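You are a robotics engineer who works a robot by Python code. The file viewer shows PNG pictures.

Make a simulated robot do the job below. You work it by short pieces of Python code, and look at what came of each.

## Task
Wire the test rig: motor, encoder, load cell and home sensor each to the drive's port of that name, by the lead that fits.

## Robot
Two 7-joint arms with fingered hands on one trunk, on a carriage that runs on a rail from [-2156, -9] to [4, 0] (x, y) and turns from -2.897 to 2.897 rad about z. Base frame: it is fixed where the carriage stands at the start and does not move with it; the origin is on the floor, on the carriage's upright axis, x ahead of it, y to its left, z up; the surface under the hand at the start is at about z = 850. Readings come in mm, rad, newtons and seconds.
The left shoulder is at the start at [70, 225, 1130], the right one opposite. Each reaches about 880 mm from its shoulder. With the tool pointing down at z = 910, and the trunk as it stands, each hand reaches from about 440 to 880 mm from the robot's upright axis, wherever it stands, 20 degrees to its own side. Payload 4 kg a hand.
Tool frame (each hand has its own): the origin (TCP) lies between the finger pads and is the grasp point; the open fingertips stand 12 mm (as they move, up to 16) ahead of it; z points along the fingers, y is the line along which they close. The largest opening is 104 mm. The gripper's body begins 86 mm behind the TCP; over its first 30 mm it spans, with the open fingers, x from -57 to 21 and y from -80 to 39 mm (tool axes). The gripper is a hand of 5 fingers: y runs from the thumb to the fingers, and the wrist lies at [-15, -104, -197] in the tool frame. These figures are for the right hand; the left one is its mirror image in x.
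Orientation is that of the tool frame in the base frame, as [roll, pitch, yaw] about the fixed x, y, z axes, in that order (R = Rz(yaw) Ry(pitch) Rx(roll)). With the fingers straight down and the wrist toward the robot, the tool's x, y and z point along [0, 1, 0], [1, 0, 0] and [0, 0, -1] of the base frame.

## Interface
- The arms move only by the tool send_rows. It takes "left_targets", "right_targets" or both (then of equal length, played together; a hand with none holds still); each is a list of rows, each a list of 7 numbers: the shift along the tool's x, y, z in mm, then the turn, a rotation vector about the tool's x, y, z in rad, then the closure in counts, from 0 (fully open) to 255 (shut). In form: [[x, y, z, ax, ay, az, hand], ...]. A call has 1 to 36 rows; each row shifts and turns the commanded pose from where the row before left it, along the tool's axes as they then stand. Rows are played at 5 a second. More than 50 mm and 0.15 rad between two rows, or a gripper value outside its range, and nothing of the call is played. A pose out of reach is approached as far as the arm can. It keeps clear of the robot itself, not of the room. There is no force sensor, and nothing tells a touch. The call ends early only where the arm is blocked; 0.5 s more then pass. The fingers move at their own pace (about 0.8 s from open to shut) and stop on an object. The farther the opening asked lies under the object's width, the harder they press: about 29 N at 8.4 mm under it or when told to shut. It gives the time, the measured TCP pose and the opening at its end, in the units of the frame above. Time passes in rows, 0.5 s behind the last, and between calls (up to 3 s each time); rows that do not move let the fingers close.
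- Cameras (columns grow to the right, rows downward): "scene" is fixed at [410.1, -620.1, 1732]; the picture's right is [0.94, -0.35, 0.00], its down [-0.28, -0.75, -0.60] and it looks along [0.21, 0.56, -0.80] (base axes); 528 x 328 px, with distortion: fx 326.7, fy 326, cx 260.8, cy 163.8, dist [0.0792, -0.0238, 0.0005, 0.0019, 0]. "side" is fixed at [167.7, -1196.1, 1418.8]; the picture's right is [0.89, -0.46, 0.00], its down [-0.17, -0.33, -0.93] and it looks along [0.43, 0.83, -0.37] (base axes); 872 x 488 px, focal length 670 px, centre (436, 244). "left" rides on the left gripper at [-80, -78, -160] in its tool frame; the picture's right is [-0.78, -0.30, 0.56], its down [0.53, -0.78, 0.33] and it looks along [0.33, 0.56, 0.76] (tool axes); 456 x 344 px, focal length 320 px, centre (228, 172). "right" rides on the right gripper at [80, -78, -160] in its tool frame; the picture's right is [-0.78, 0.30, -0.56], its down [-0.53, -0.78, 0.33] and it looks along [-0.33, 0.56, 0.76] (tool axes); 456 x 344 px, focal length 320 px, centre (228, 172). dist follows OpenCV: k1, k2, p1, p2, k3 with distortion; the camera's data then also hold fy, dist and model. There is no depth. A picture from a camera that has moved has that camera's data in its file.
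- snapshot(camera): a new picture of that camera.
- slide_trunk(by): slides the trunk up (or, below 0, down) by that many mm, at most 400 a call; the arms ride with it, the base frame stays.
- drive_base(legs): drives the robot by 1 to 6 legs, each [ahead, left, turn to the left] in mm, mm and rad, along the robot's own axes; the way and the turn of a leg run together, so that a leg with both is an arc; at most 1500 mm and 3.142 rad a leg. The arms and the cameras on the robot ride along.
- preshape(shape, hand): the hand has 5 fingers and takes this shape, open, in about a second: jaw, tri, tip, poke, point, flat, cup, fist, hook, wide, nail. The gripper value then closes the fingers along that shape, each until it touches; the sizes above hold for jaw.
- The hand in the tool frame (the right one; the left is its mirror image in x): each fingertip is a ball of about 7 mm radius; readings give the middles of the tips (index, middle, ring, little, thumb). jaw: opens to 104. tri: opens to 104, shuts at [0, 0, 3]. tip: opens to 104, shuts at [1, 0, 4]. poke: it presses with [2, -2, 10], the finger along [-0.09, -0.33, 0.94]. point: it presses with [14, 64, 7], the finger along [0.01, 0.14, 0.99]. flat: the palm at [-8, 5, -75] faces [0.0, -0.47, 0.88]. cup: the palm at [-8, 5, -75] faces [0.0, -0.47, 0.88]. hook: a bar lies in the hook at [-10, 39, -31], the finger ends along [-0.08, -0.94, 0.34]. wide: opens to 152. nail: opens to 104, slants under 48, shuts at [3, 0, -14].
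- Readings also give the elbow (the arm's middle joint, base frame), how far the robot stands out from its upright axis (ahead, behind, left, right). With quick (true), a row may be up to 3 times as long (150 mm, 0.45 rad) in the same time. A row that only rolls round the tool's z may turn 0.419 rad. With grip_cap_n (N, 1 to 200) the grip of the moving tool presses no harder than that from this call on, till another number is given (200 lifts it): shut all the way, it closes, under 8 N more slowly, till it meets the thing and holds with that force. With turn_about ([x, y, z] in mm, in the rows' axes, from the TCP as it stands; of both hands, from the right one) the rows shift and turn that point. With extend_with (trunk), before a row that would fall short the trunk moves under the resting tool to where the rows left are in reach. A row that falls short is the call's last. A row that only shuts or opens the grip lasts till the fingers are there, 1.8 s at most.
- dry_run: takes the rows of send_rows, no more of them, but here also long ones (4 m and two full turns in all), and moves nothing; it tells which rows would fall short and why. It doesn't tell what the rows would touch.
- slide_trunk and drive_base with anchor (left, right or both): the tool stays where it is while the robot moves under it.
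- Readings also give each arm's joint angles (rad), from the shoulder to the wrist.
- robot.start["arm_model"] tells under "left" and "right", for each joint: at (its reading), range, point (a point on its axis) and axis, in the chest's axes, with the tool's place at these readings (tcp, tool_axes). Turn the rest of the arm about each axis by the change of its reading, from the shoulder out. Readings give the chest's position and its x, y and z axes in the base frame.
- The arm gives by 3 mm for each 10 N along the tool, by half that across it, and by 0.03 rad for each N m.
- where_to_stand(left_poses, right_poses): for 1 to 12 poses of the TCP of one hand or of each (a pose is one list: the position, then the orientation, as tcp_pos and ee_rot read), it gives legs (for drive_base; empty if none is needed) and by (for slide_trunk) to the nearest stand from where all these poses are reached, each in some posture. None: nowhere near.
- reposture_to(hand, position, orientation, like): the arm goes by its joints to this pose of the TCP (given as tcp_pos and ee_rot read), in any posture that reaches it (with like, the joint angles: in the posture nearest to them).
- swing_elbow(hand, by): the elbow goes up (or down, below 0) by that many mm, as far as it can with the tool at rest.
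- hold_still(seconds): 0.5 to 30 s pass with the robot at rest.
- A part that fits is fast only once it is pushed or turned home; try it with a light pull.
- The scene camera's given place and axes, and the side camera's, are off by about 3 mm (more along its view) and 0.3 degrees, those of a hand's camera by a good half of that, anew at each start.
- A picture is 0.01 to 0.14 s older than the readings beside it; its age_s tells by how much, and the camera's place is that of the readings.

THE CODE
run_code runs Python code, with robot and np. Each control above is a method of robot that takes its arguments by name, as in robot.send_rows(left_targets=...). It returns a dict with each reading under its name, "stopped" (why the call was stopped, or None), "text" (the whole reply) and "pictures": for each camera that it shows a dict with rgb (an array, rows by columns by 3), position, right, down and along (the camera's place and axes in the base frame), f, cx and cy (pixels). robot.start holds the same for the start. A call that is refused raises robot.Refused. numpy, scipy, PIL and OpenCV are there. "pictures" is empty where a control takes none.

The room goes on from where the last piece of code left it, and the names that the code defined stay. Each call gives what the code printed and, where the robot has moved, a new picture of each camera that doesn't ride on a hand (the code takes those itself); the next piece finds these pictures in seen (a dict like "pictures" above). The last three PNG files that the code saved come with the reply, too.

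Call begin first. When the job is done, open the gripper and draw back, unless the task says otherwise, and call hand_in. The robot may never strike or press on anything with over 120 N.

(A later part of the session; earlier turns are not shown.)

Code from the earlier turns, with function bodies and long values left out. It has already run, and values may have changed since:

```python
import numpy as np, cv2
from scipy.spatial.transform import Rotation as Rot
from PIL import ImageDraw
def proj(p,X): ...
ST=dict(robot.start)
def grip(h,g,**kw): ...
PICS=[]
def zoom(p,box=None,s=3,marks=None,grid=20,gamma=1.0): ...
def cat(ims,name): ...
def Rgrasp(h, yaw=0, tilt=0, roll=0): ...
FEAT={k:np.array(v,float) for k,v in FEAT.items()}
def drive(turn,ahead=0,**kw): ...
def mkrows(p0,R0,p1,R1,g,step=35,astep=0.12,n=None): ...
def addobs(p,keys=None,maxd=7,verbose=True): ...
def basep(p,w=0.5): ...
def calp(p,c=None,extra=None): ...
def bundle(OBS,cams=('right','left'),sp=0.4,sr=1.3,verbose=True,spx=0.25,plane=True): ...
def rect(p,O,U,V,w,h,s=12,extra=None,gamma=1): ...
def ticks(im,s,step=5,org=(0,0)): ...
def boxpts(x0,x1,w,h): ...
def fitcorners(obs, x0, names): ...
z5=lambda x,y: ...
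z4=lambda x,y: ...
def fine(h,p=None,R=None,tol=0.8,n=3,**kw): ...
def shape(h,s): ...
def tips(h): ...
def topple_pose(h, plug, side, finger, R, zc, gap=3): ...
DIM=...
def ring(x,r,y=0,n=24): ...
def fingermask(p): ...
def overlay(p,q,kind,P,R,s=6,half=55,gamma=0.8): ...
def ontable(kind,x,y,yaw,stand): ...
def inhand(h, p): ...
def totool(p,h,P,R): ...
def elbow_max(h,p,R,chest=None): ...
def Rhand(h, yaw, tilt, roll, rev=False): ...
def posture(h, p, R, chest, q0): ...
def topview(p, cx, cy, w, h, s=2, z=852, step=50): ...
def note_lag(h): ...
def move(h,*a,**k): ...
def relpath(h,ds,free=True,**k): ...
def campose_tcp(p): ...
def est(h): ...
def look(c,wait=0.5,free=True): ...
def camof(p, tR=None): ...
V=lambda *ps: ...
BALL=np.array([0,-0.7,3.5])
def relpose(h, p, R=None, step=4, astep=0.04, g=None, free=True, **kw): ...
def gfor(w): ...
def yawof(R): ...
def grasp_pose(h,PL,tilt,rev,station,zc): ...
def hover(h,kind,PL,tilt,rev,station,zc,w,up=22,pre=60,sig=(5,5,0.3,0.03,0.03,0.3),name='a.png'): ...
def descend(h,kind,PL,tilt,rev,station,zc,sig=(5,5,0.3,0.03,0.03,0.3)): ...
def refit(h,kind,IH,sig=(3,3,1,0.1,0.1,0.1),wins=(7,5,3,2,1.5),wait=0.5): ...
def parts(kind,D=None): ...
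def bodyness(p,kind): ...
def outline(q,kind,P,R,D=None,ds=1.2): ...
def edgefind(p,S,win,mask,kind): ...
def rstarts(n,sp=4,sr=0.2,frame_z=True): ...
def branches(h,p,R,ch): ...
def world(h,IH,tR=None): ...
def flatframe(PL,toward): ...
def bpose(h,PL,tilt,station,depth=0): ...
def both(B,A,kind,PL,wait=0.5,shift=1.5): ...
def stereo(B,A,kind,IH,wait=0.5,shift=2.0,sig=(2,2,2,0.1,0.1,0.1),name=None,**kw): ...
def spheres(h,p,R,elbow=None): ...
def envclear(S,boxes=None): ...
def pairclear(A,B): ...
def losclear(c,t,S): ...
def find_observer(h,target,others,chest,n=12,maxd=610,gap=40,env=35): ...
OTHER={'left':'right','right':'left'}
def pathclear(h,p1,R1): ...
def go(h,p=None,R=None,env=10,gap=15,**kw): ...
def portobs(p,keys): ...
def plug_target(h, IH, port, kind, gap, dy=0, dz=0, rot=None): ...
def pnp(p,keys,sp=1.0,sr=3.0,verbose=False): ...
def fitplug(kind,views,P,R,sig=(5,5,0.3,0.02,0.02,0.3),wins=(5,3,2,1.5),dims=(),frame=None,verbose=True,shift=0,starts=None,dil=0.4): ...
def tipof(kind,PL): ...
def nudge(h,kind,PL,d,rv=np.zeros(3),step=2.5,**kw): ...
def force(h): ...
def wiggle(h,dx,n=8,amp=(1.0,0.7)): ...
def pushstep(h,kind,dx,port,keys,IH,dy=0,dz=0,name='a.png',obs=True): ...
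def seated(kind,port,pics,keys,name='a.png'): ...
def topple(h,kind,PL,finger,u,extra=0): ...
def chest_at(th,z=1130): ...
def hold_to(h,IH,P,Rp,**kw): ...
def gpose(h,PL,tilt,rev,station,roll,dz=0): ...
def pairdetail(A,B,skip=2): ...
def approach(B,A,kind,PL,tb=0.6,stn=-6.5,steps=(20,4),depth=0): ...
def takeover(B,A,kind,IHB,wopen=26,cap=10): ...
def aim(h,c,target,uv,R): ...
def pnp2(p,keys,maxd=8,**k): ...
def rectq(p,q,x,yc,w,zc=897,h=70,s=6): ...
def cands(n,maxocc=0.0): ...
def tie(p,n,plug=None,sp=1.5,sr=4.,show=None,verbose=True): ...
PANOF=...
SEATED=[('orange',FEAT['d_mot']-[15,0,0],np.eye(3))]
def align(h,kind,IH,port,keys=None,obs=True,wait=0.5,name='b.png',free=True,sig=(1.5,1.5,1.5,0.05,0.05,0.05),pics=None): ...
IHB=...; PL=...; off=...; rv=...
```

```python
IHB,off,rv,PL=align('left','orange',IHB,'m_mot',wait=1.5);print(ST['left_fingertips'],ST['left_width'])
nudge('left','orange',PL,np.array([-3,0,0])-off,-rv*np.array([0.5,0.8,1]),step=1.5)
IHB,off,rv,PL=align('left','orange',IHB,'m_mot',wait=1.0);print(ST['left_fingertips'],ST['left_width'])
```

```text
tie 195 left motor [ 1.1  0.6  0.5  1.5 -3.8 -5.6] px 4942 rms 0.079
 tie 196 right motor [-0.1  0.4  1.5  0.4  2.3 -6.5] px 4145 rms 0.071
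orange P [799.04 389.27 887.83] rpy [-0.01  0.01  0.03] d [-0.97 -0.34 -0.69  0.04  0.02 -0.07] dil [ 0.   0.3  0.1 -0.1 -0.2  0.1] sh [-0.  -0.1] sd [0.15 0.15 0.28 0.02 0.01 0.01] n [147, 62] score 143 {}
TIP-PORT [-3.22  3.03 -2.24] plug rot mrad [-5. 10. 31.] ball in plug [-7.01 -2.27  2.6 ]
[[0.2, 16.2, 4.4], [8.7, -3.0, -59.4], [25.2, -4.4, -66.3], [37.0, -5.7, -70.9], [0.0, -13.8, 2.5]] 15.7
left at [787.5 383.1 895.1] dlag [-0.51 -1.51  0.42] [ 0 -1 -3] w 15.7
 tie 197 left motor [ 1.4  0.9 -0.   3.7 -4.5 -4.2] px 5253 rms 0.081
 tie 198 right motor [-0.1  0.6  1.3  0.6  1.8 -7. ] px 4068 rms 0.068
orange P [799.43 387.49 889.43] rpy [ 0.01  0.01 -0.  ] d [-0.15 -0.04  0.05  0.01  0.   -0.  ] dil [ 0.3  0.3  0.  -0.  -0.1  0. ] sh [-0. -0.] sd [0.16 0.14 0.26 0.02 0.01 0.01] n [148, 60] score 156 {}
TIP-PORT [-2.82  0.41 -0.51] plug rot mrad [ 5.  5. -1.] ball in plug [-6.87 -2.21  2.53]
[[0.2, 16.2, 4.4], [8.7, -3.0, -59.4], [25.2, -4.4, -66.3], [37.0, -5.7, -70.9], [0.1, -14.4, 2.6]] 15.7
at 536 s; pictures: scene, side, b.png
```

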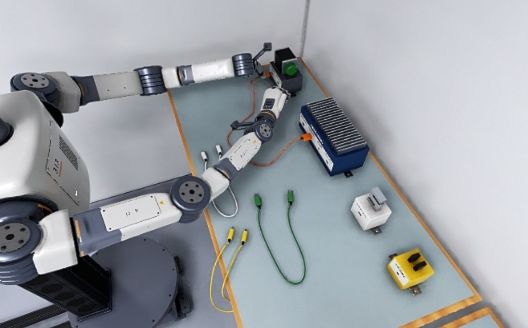

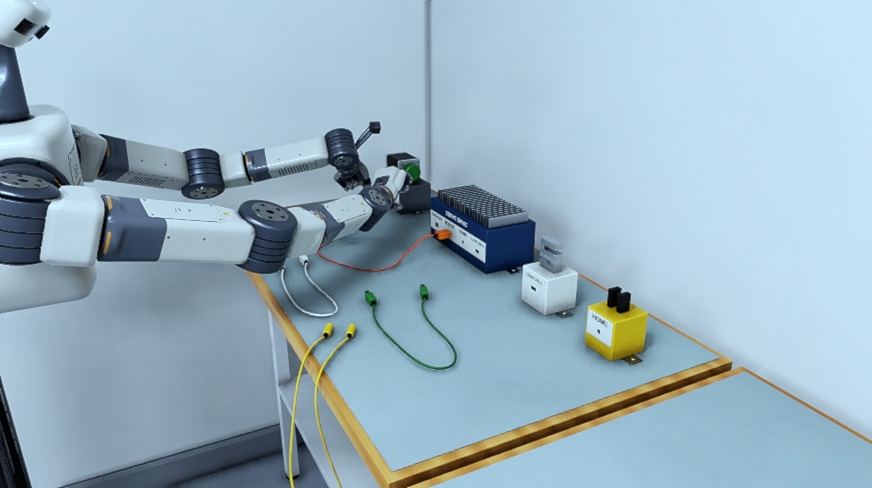

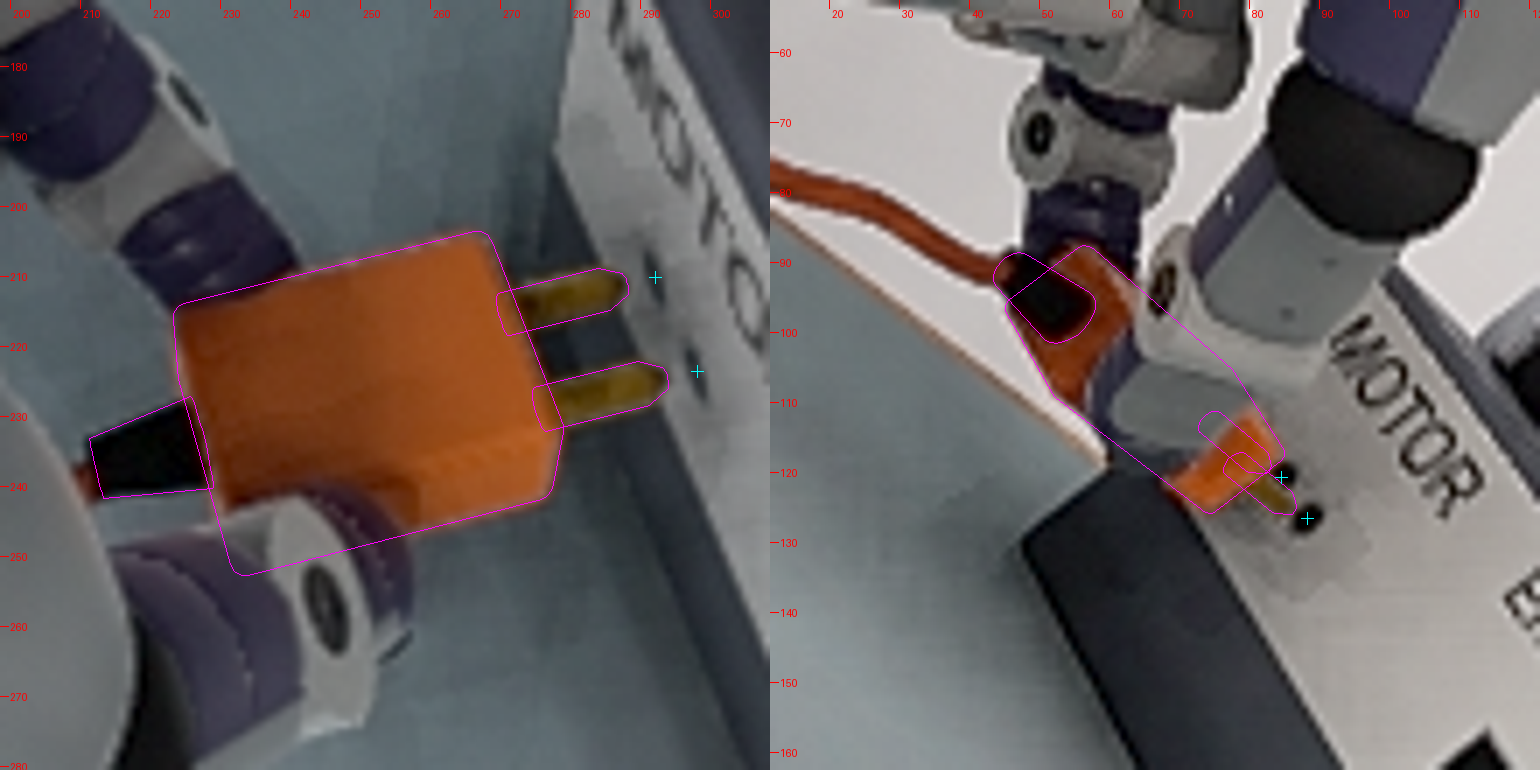

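```python
relpath('left',[[1.3,-0.4,0.5]],step=1)
IHB,off,rv,PL=pushstep('left','orange',6.5,'m_mot',None,IHB)
```

```text
left at [789.8 383.8 895.6] lag [ 2.26 -0.48 -0.82] [-6 -1 -1] w 15.7
left at [794.4 384.2 896.7] lag [ 0.36 -0.08  0.28] [-6 -1 -1] w 15.7
force [-5.82  2.52  5.49] chest [-0.6, -0.4, 1128.0] w 15.7
 tie 199 left motor [ 2.2  1.9  0.1 -0.4 -2.6 -3.4] px 4073 rms 0.075
 tie 200 right motor [-0.4  0.5  1.5  0.8  1.3 -6.5] px 3864 rms 0.074
orange P [805.31 387.34 891.04] rpy [ 0.01  0.03 -0.04] d [-0.84 -0.36 -0.28  0.01  0.02 -0.04] dil [ 0.2 -0.4  0.1 -0.   0.1  0.1] sh [-0. -0.] sd [0.16 0.15 0.27 0.02 0.01 0.01] n [136, 60] score 136 {}
TIP-PORT [ 3.03 -0.84  0.58] plug rot mrad [ 10.  25. -42.] ball in plug [-6.01 -2.07  2.71]
at 539 s; pictures: scene, side, a.png
```

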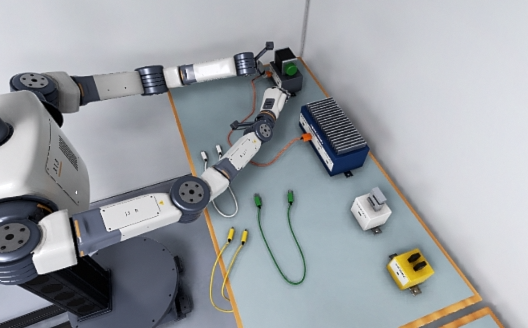

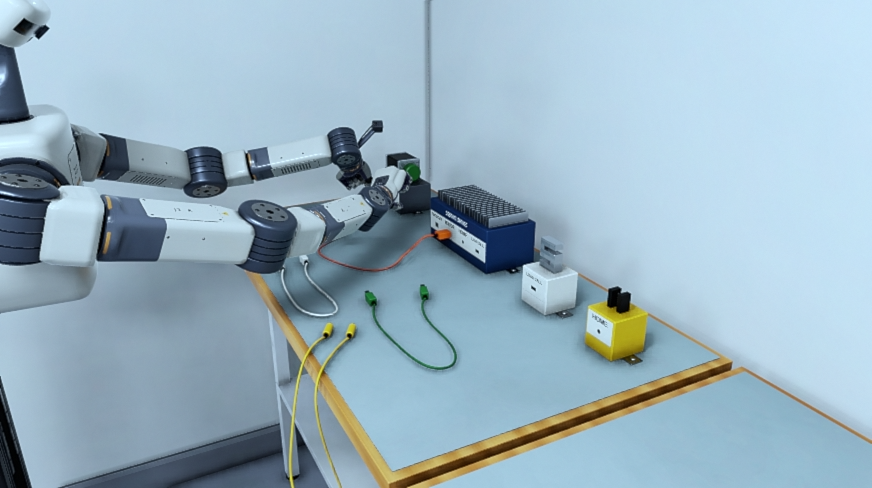

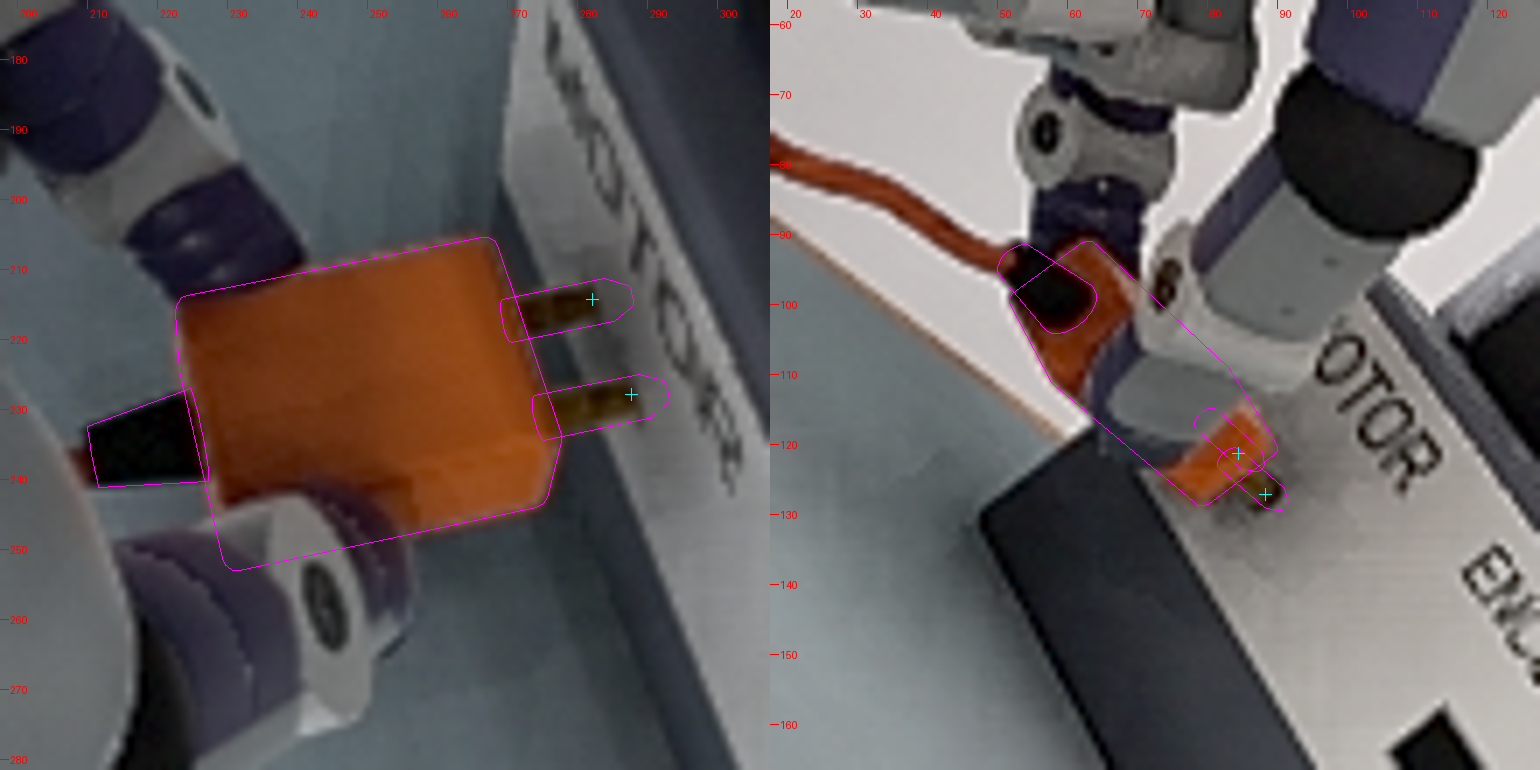

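```python
def turn_hand(h,rv):
    t,R=est(h);E=Rot.from_rotvec(rv).as_matrix();c=t+R@BALL
    relpose(h,c+E@(t-c),E@R,astep=0.02,free=False)
turn_hand('left',np.array([0,0,0.035]))
relpath('left',[[0,-0.8,-1.4]],step=0.8,free=False)
IHB,off,rv,PL=pushstep('left','orange',5,'m_mot',None,IHB,dz=-0.6)
```

```text
left at [794.3 384.3 897. ] dlag [-1.59  0.48  2.08] [0 0 3] w 15.8
left at [793.1 384.5 896. ] lag [-0.93  1.09  0.98] [-8  1  1] w 15.6
left at [796.2 382.9 894.3] lag [-2.83 -0.51 -0.12] [-6  2  5] w 15.6
force [-24.42   0.17  -1.17] chest [-1.1, -0.6, 1128.0] w 15.6
 tie 201 left motor [ 3.2  1.3 -1.4 -0.1 -2.4  1.3] px 3687 rms 0.167
 tie 202 right motor [-0.9  0.3  1.3  0.7  1.1 -5.6] px 3684 rms 0.08
orange P [808.07 384.95 889.41] rpy [ 0.   -0.03  0.04] d [ 0.43 -0.9   2.17 -0.01 -0.05  0.03] dil [ 0.1 -0.2 -0.  -0.  -0.   0.2] sh [ 0.1 -0.1] sd [0.16 0.15 0.27 0.02 0.01 0.01] n [140, 61] score 132 {}
TIP-PORT [ 5.79 -1.15  0.29] plug rot mrad [  1. -25.  36.] ball in plug [-6.37 -1.    0.86]
at 544 s; pictures: scene, side, a.png
```

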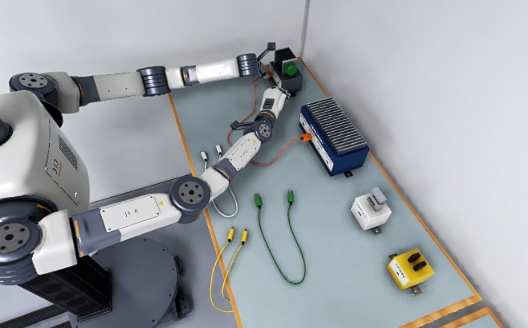

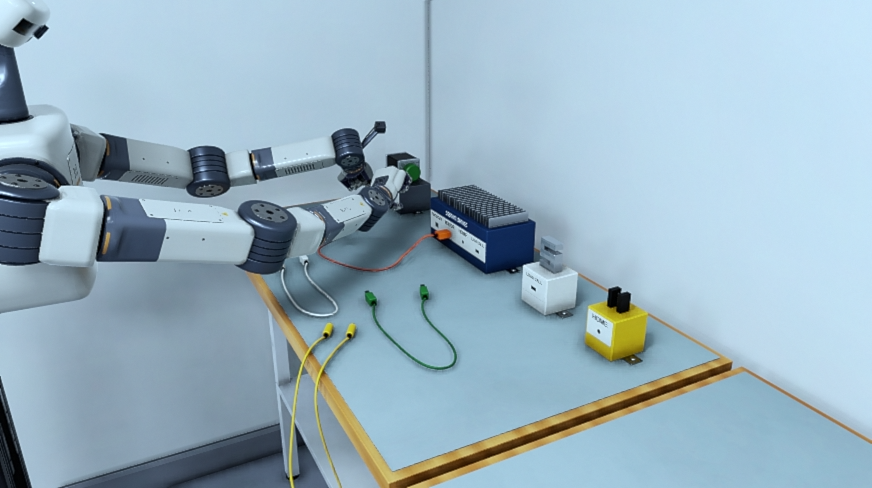

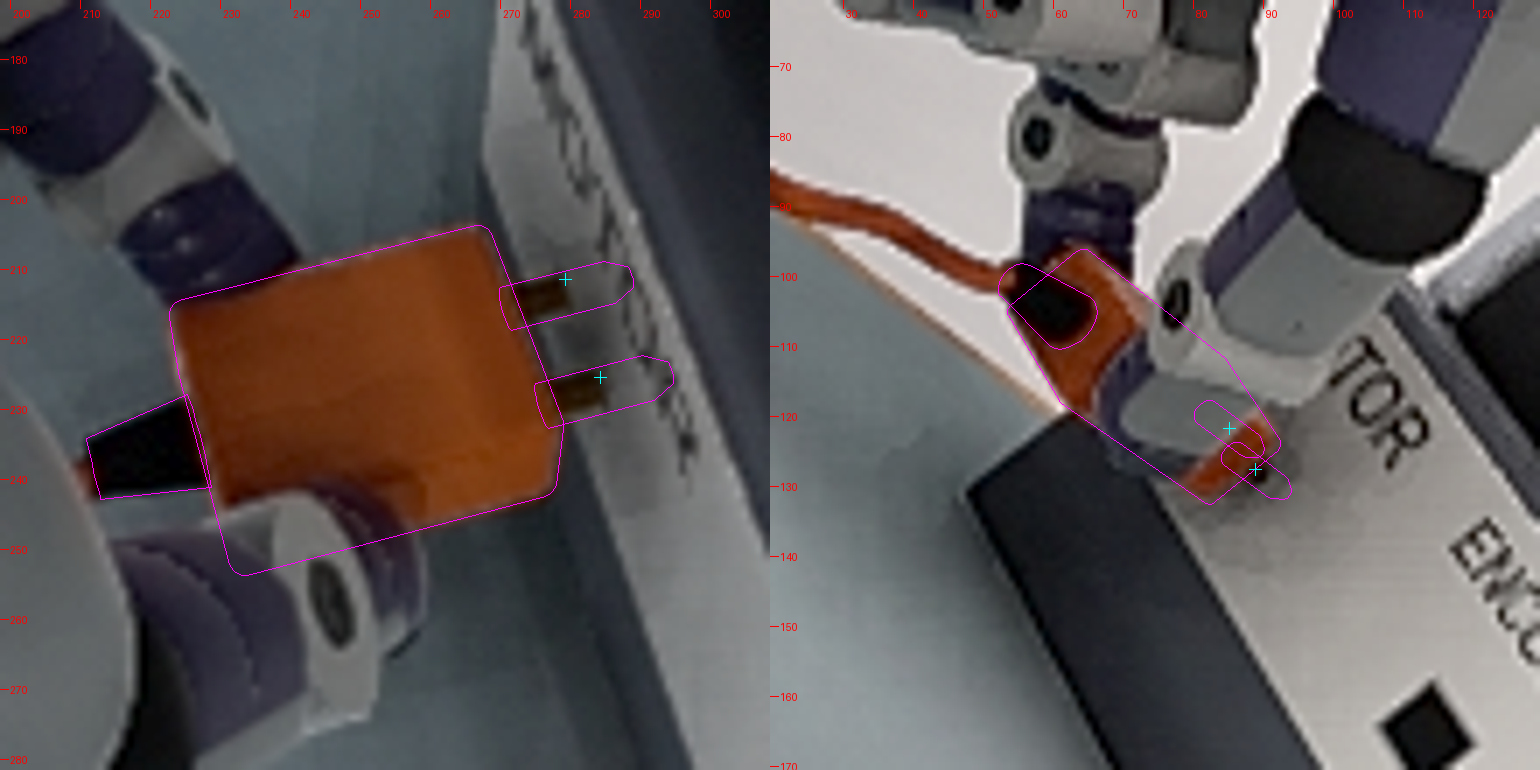

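```python
relpath('left',[[0,0.8,0.2]],step=0.8,free=False)
IHB,off,rv,PL=pushstep('left','orange',5,'m_mot',None,IHB,dz=-0.8)
```

```text
left at [796.6 383.2 894.8] lag [-2.43 -1.01  0.18] [-9  2  4] w 15.6
left at [801.6 383.3 895. ] lag [-2.43 -0.91  1.18] [-8  3  5] w 15.7
force [-20.12  -2.25   5.02] chest [-1.3, -0.3, 1128.7] w 15.7
 tie 203 left motor [ 1.7  1.6  0.1 -0.3 -4.8 -3.7] px 2895 rms 0.084
 tie 204 right motor [-0.7 -0.1  1.4  1.3  0.4 -4.1] px 3520 rms 0.082
orange P [812.04 385.82 890.23] rpy [-0.01 -0.01  0.01] d [-0.8   0.32 -1.44 -0.    0.02 -0.02] dil [ 0.1 -0.  -0.  -0.1 -0.  -0. ] sh [-0.1  0. ] sd [0.13 0.16 0.28 0.02 0.02 0.01] n [130, 57] score 126 {}
TIP-PORT [ 9.79 -1.02  0.64] plug rot mrad [-5. -8.  8.] ball in plug [-5.56 -1.47  2.17]
at 547 s; pictures: scene, side, a.png
```

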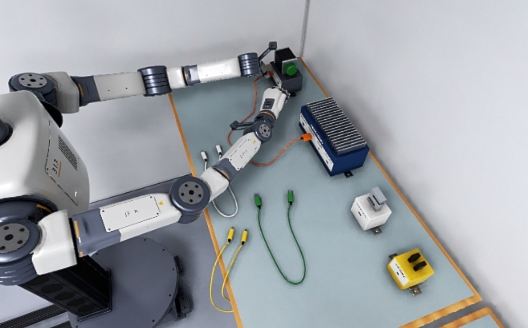

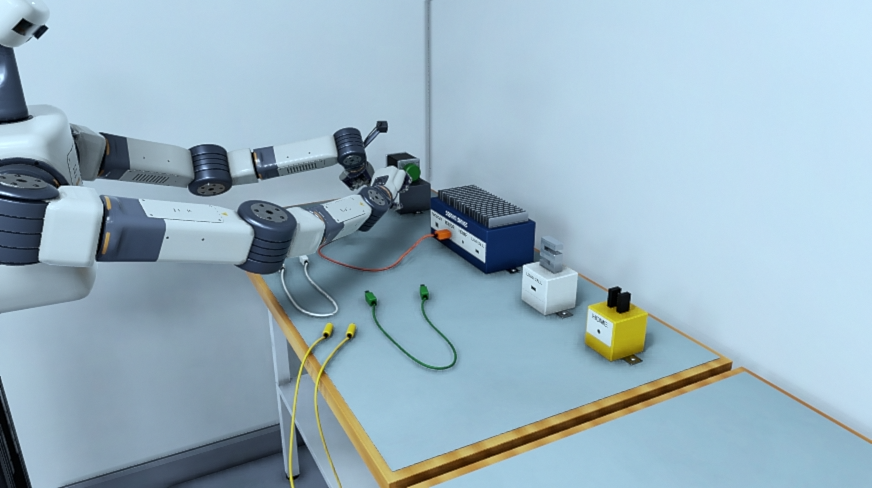

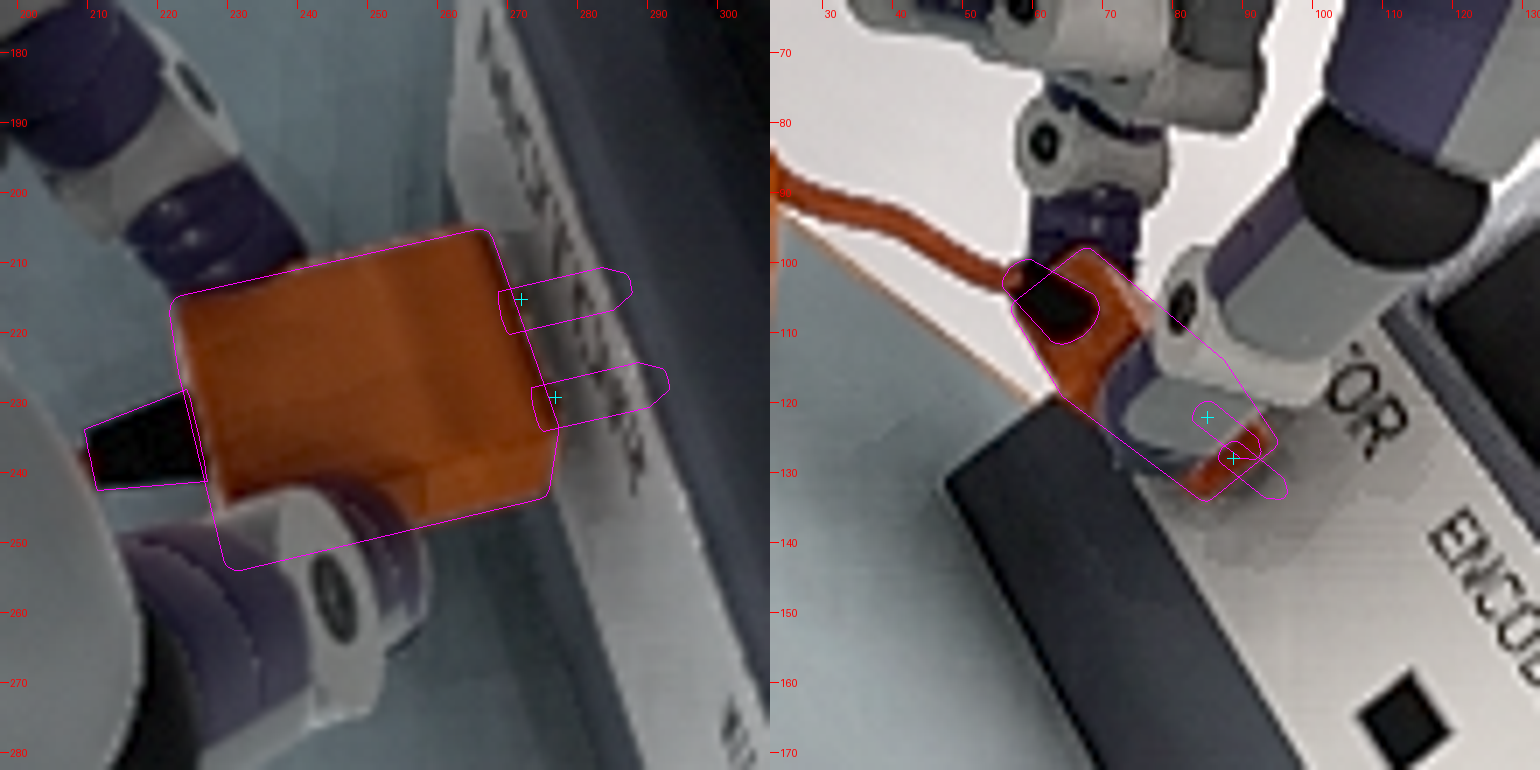

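```python
IHB,off,rv,PL=pushstep('left','orange',4.5,'m_mot',None,IHB,dy=0.3,dz=-0.8)
print('gap',11.8-off[0])
```

```text
left at [803.2 384.5 895. ] lag [-5.33 -0.01  1.98] [-8  4  5] w 15.8
force [-35.46   4.33   4.29] chest [-3.0, -0.2, 1128.4] w 15.8
 tie 205 left motor [ 3.9  1.6 -1.8 -2.5 -1.4  2.2] px 2738 rms 0.156
 tie 206 right motor [-1.  -0.3  1.8  1.2 -0.3 -3.5] px 3507 rms 0.091
orange P [813.53 385.68 889.78] rpy [ 0.02  0.01 -0.01] d [-1.08 -1.08  1.95  0.03  0.01 -0.02] dil [-0.1 -0.  -0.2 -0.2 -0.   0.1] sh [ 0.  -0.1] sd [0.14 0.16 0.3  0.02 0.02 0.01] n [128, 58] score 125 {}
TIP-PORT [11.28 -1.51 -0.24] plug rot mrad [22.  8. -5.] ball in plug [-4.46 -0.47  0.18]
gap 0.5180951583376334
at 550 s; pictures: scene, side, a.png
```

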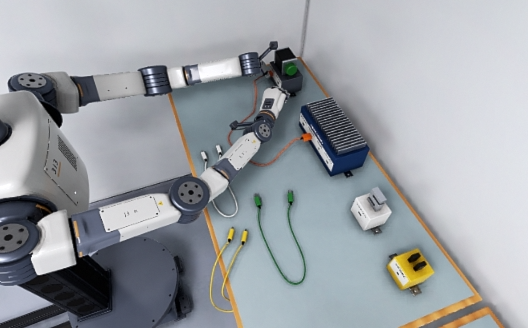

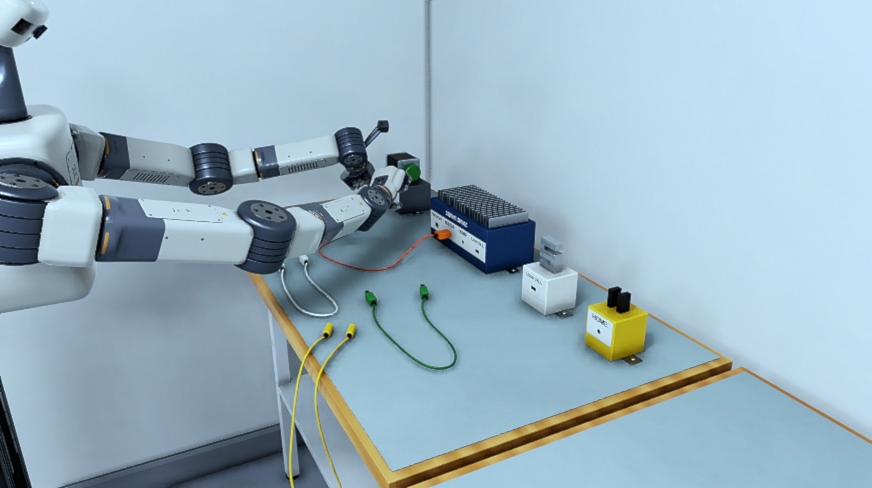

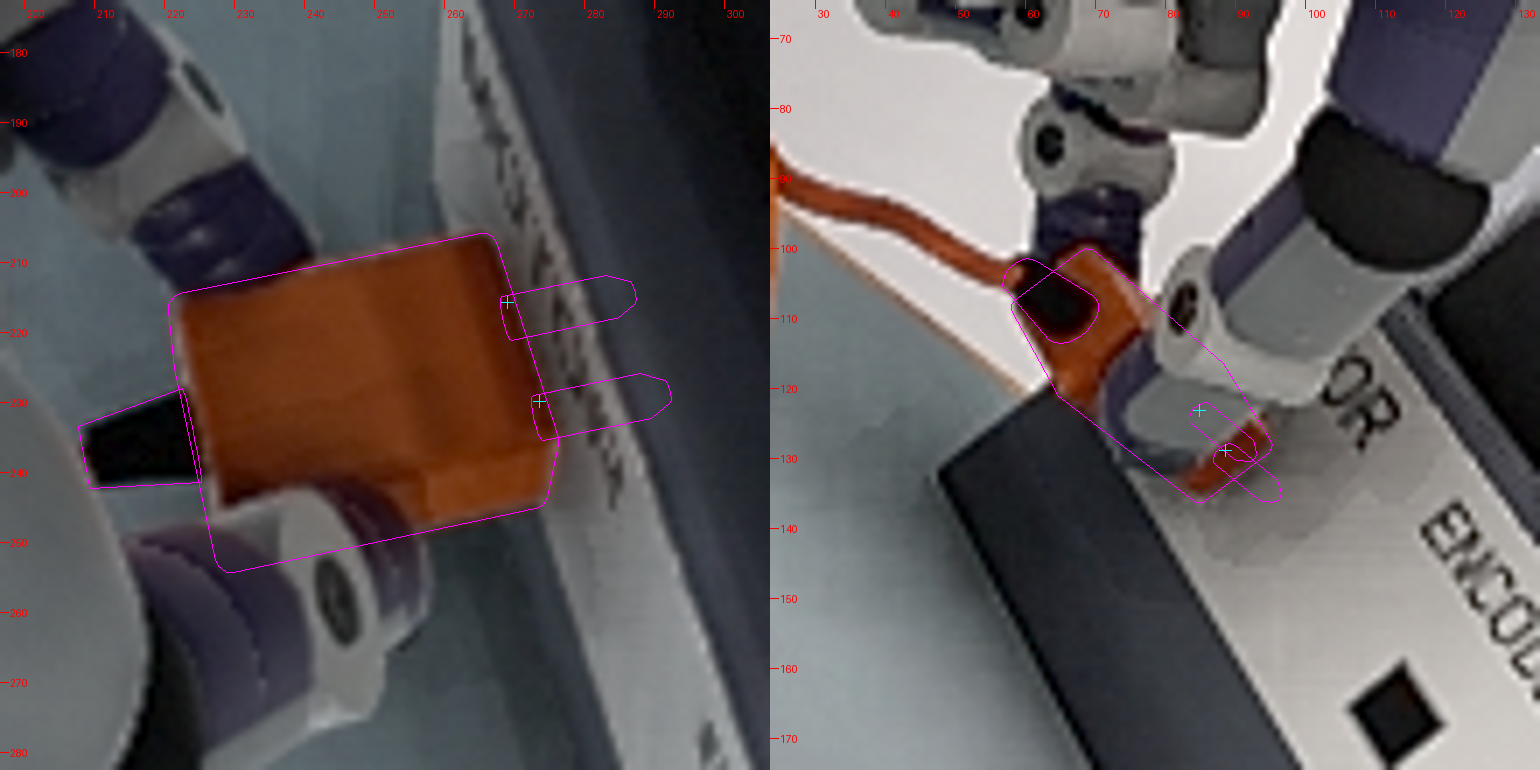

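```python
relpath('left',[[-7,0,2.6]],step=1.2,free=False);print(force('left'))
relpath('left',[[-1.5,0,0.3]],step=0.8,free=False);print('pull',force('left'))
grip('left',gfor(33))
relpath('left',[[-8,0,25],[-25,0,35]],step=6)
a=look('left');b=look('right',0)
def seated(kind,port,pics,name='a.png'):
    P0=FEAT[port]-[15.3,0,0];pl=[(kind,P0,np.eye(3))]+[s for s in SEATED if abs(s[1][1]-FEAT[port][1])<200]
    vs=[(p,tie(p,PANOF[port],pl)) for p in pics]
    PL=fitplug(kind,vs,P0,np.eye(3),sig=(3,0.4,0.4,0.05,0.05,0.05),wins=(4,3,2,1.5),shift=0.3 if len(pics)>1 else 0)
    print('GAP to face',round(FEAT[port][0]-PL[0][0]-DIM[kind]['L']/2,2))
    cat([zoom(p,np.r_[proj(q,PL[0])-45,proj(q,PL[0])+45],s=8,gamma=0.7,grid=10) for p,q in vs],name);return PL
PL=seated('orange','m_mot',[a,b])
```

```text
left at [802.3 384.  895.3] lag [ 0.77 -0.51 -0.32] [-5  2  2] w 15.6
[-4.35 -0.39  3.44]
left at [800.5 384.2 894.2] lag [ 0.47 -0.31 -1.72] [-5  2  0] w 15.3
pull [-8.21  0.67 -3.07]
left width 36.1 tips [[-0.5, 23.7, 3.6], [9.4, -4.3, -48.2], [24.6, -7.4, -55.8], [36.3, -7.7, -61.8], [0.2, -24.1, 2.6]]
left at [767.6 383.6 954.7] lag [ 0.57 -0.91 -1.22] [-8 -1  4] w 36.1
 tie 207 left motor [ 1.   0.7  2.1  1.1 -3.9 -0.1] px 2236 rms 0.057
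 tie 208 right motor [ 0.3  0.6  0.3  1.5  2.4 -7.4] px 4047 rms 0.063
orange P [813.54 386.32 889.96] rpy [-0.02  0.01  0.03] d [-0.2  -0.74  0.16 -0.02  0.01  0.03] dil [ 0.2 -0.  -0.1  0.  -0.   0. ] sh [ 0.3 -0. ] sd [0.14 0.12 0.25 0.02 0.01 0.01] n [133, 87] score 175 {}
GAP to face 0.5
at 559 s; pictures: scene, side, a.png
```

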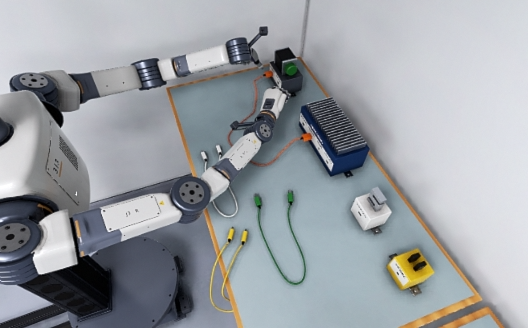

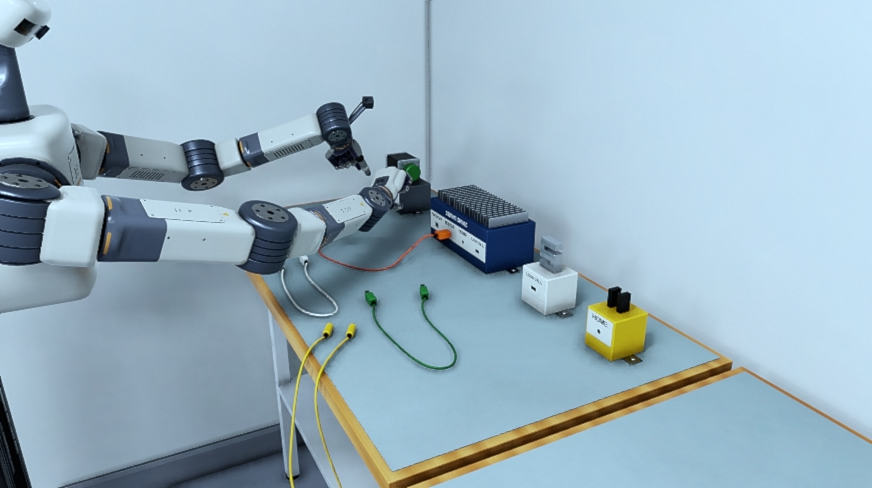

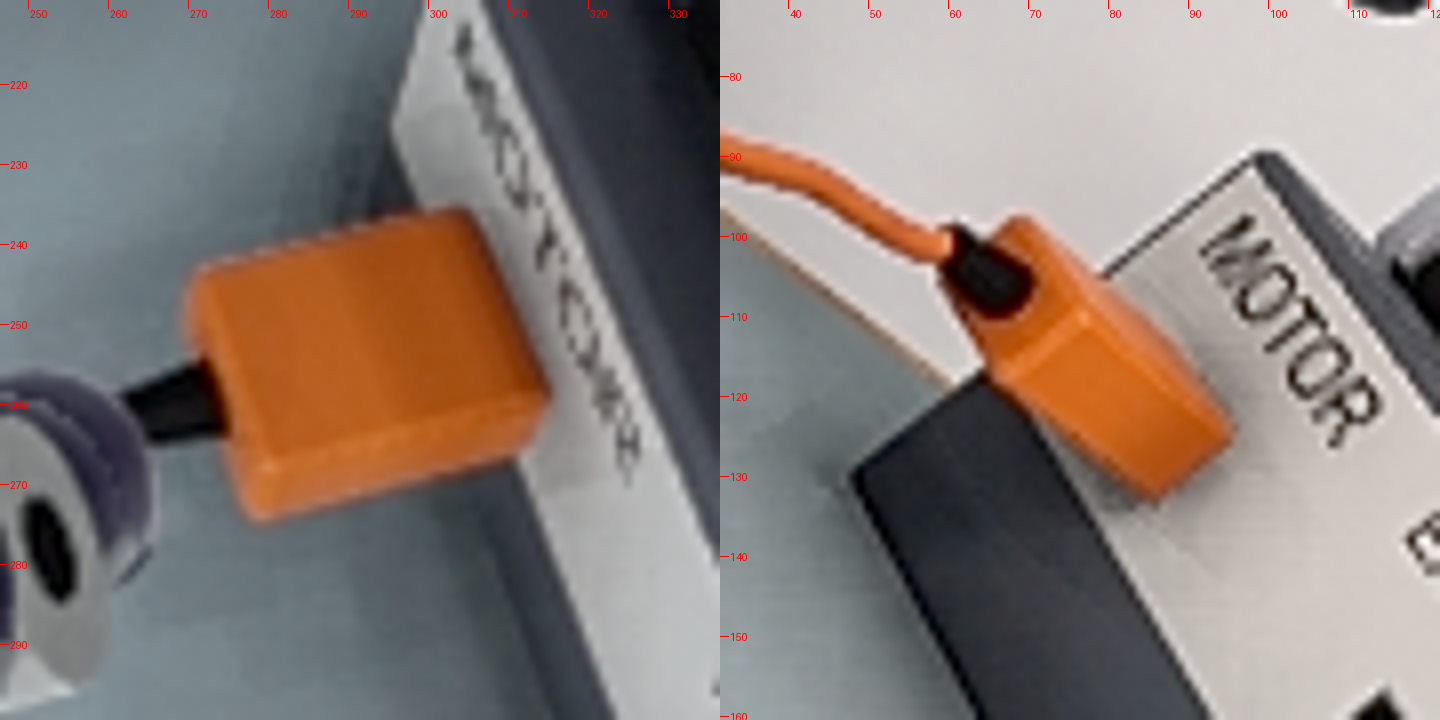

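```python
b0=b
def regrip(h,kind,PL,w,stn=-6.0,tilt=0.6,cap=29):
    # PL in the ports' frame; correct for the offset between readings and ports by the own camera
    Rp=np.eye(3);R=Rgrasp(h,0,tilt);G=PL[0]+[stn,0,0];p=G-R@BALL
    relpose(h,p+[-6,0,22],R,step=6,g=gfor(w))
    a=look(h);P2=fitplug(kind,V(a),*PL,sig=(3,3,0.7,.03,.03,.03),wins=(7,5,3,2,1.5));p=P2[0]+[stn,0,0]-R@BALL
    relpose(h,p+[0,0,6],R,step=4);relpose(h,p,R,step=2)
    a=look(h);P2=fitplug(kind,V(a),*P2,sig=(2,2,0.7,.03,.03,.03));t,Rt=a['est'];d=P2[0]+[stn,0,0]-(t+Rt@BALL);print('left over',d)
    if np.linalg.norm(d[:2])>0.5: relpath(h,[[d[0],d[1],0]],step=1)
    t,Rt=est(h);grip(h,255,grip_cap_n=cap)
    return Rt.T@(P2[0]-t),Rt.T@P2[1]
IHB=regrip('left','orange',PL,34)
IHB,off,rv,PL=align('left','orange',IHB,'m_mot',wait=1.0,free=False,name='a.png')
```

```text
left at [798.2 385.9 916.1] dlag [-1.37 -1.12  1.25] [3 2 1] w 37.6
orange P [811.83 384.83 889.82] rpy [-0.03  0.02  0.03] d [-1.71 -1.49 -0.14 -0.01  0.    0.  ] dil [-0.1  0.  -0.1] sh [] sd [0.17 0.27 0.68 0.03 0.02 0.01] n [141] score 108 {}
left at [802.9 385.5 900.4] dlag [-0.95 -0.03  1.69] [ 3  1 -1] w 37.6
left at [802.7 385.9 892.1] dlag [-1.15  0.37 -0.61] [3 1 1] w 37.6
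orange P [811.55 384.6  889.71] rpy [-0.04  0.01  0.02] d [-0.28 -0.23 -0.11 -0.01 -0.   -0.  ] dil [-0.1 -0.1 -0. ] sh [] sd [0.17 0.29 0.67 0.02 0.02 0.01] n [172] score 121 {}
left over [ 0.18 -0.2   0.04]
left width 14.3 tips [[-0.7, 13.4, 3.8], [8.0, -4.9, -52.6], [25.0, -7.3, -61.2], [36.3, -8.3, -66.9], [0.4, -17.0, 2.6]]
 tie 211 left motor [ 1.9  0.9  0.7  1.5 -2.7 -3.8] px 3673 rms 0.078
 tie 212 right motor [ 0.7  0.3  0.5  0.3  1.8 -6.1] px 3571 rms 0.072
orange P [813.26 386.12 890.6 ] rpy [-0.01  0.02  0.01] d [-0.3  -0.26  0.16  0.02  0.01 -0.01] dil [ 0.2 -0.  -0.1  0.1  0.  -0.1] sh [0. 0.] sd [0.16 0.15 0.29 0.02 0.02 0.01] n [143, 55] score 138 {}
TIP-PORT [11.01 -0.57  0.29] plug rot mrad [-10.  19.  14.] ball in plug [-5.86  0.56 -0.32]
at 568 s; pictures: scene, side, a.png
```

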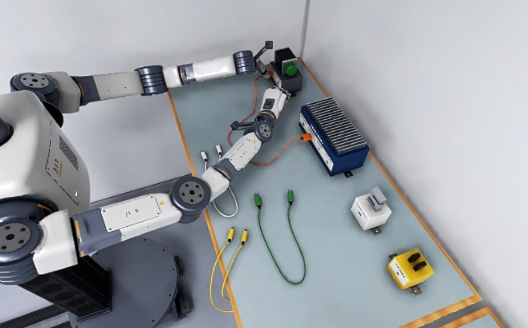

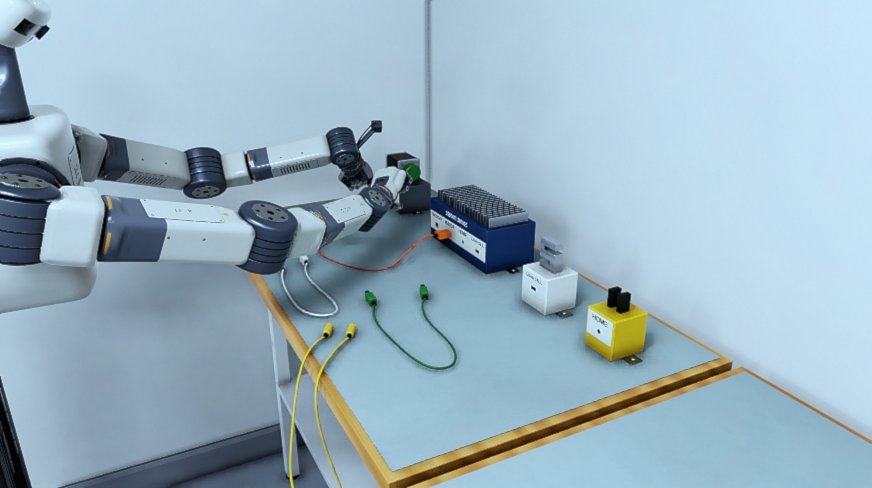

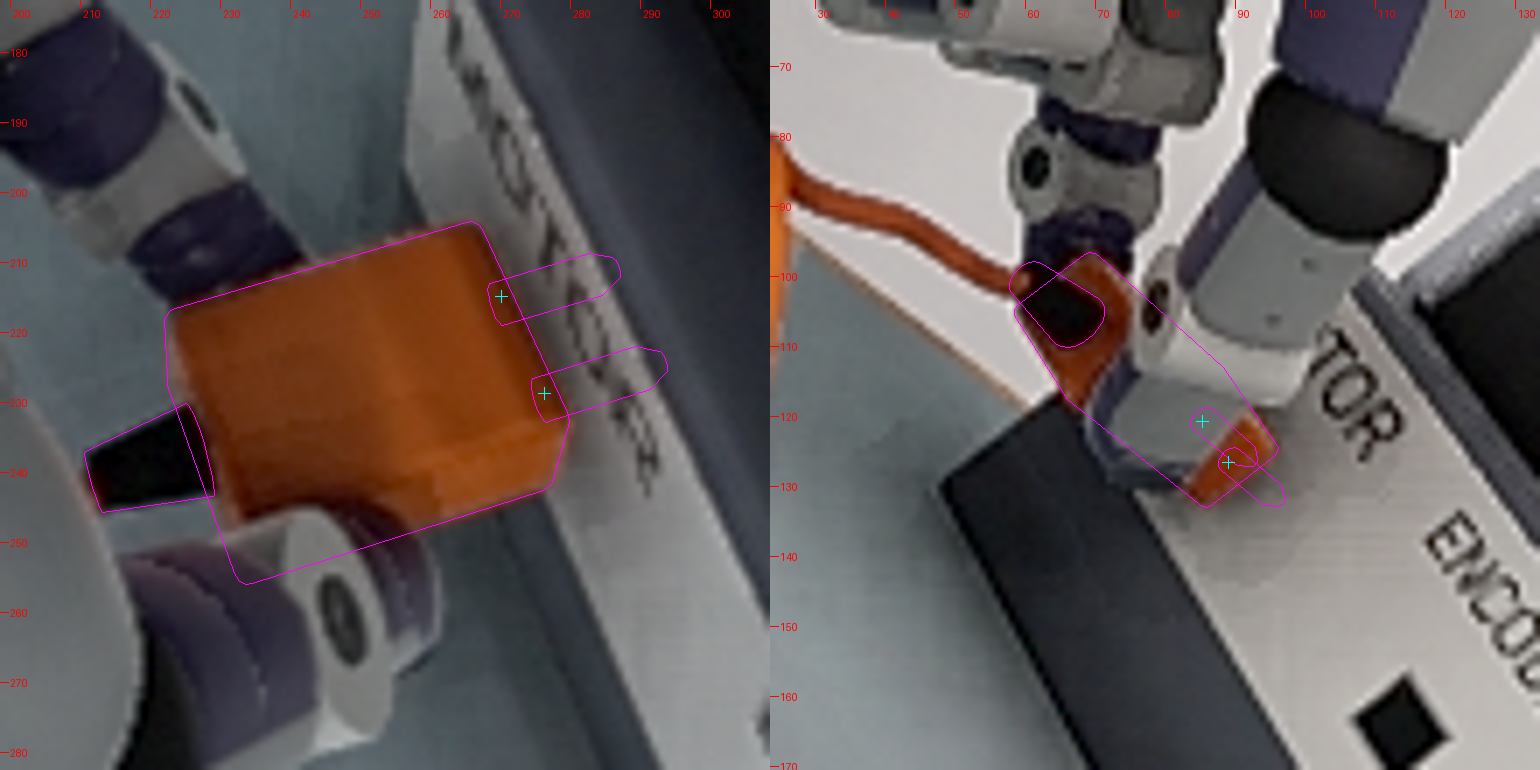

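```python
ds=[[1,0,-0.27]]*8+[[0.5,0.7,-0.1],[0.5,-1.4,-0.1],[0.5,0.7,0.6],[0.5,0,-1.4],[0,0,0.7]]
relpath('left',ds,step=3,free=False);print(force('left'))
IHB,off,rv,PL=align('left','orange',IHB,'m_mot',free=False,name='a.png',sig=(3,1.5,1.0,.05,.05,.05));print('pushed x',PL[0][0])
tot=np.sum(ds,0)
relpath('left',[-tot+[1,0,0]],step=1.5,free=False);print(force('left'))
IHB,off,rv,PL=align('left','orange',IHB,'m_mot',free=False,name='b.png',sig=(3,1.5,1.0,.05,.05,.05));print('unloaded x',PL[0][0])
```

```text
left at [806.6 386.9 892.6] lag [-6.23  0.55  1.61] [-6  4  9] w 14.6
[-34.21   9.48   0.44]
 tie 213 left motor [ 0.9  1.2  0.4 -0.9 -3.7 -4.6] px 3229 rms 0.076
 tie 214 right motor [-1.1 -0.2  2.2  1.2 -0.9 -4. ] px 3486 rms 0.076
orange P [813.64 386.9  890.12] rpy [-0.   -0.01 -0.02] d [-2.77  0.27 -0.2   0.02 -0.03 -0.04] dil [ 0.1  0.1 -0.1  0.1  0.  -0. ] sh [0. 0.] sd [0.13 0.15 0.29 0.03 0.01 0.01] n [143, 63] score 137 {}
TIP-PORT [11.38 -0.76  0.53] plug rot mrad [ -0.  -8. -22.] ball in plug [-3.11  0.11  0.01]
pushed x 813.6377521455285
left at [804.6 386.4 892.1] lag [ 0.77  0.05 -1.35] [-8 -2  1] w 14.3
[ 0.41  6.06 -1.7 ]
 tie 215 left motor [ 1.6  1.3  0.7  1.4 -2.5 -3. ] px 3625 rms 0.092
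 tie 216 right motor [ 0.7  0.1  0.8  0.1  1.1 -5.5] px 3539 rms 0.07
orange P [813.6  386.79 890.32] rpy [ 0.01 -0.01 -0.02] d [ 1.66 -0.23  0.2   0.01  0.    0.  ] dil [ 0.2  0.  -0.   0.2 -0.  -0. ] sh [0. 0.] sd [0.15 0.15 0.3  0.02 0.02 0.01] n [147, 63] score 136 {}
TIP-PORT [11.34 -0.92  0.72] plug rot mrad [ 10.  -8. -24.] ball in plug [-4.78  0.3  -0.2 ]
unloaded x 813.6013842770401
at 574 s; pictures: scene, side, a.png, b.png
```

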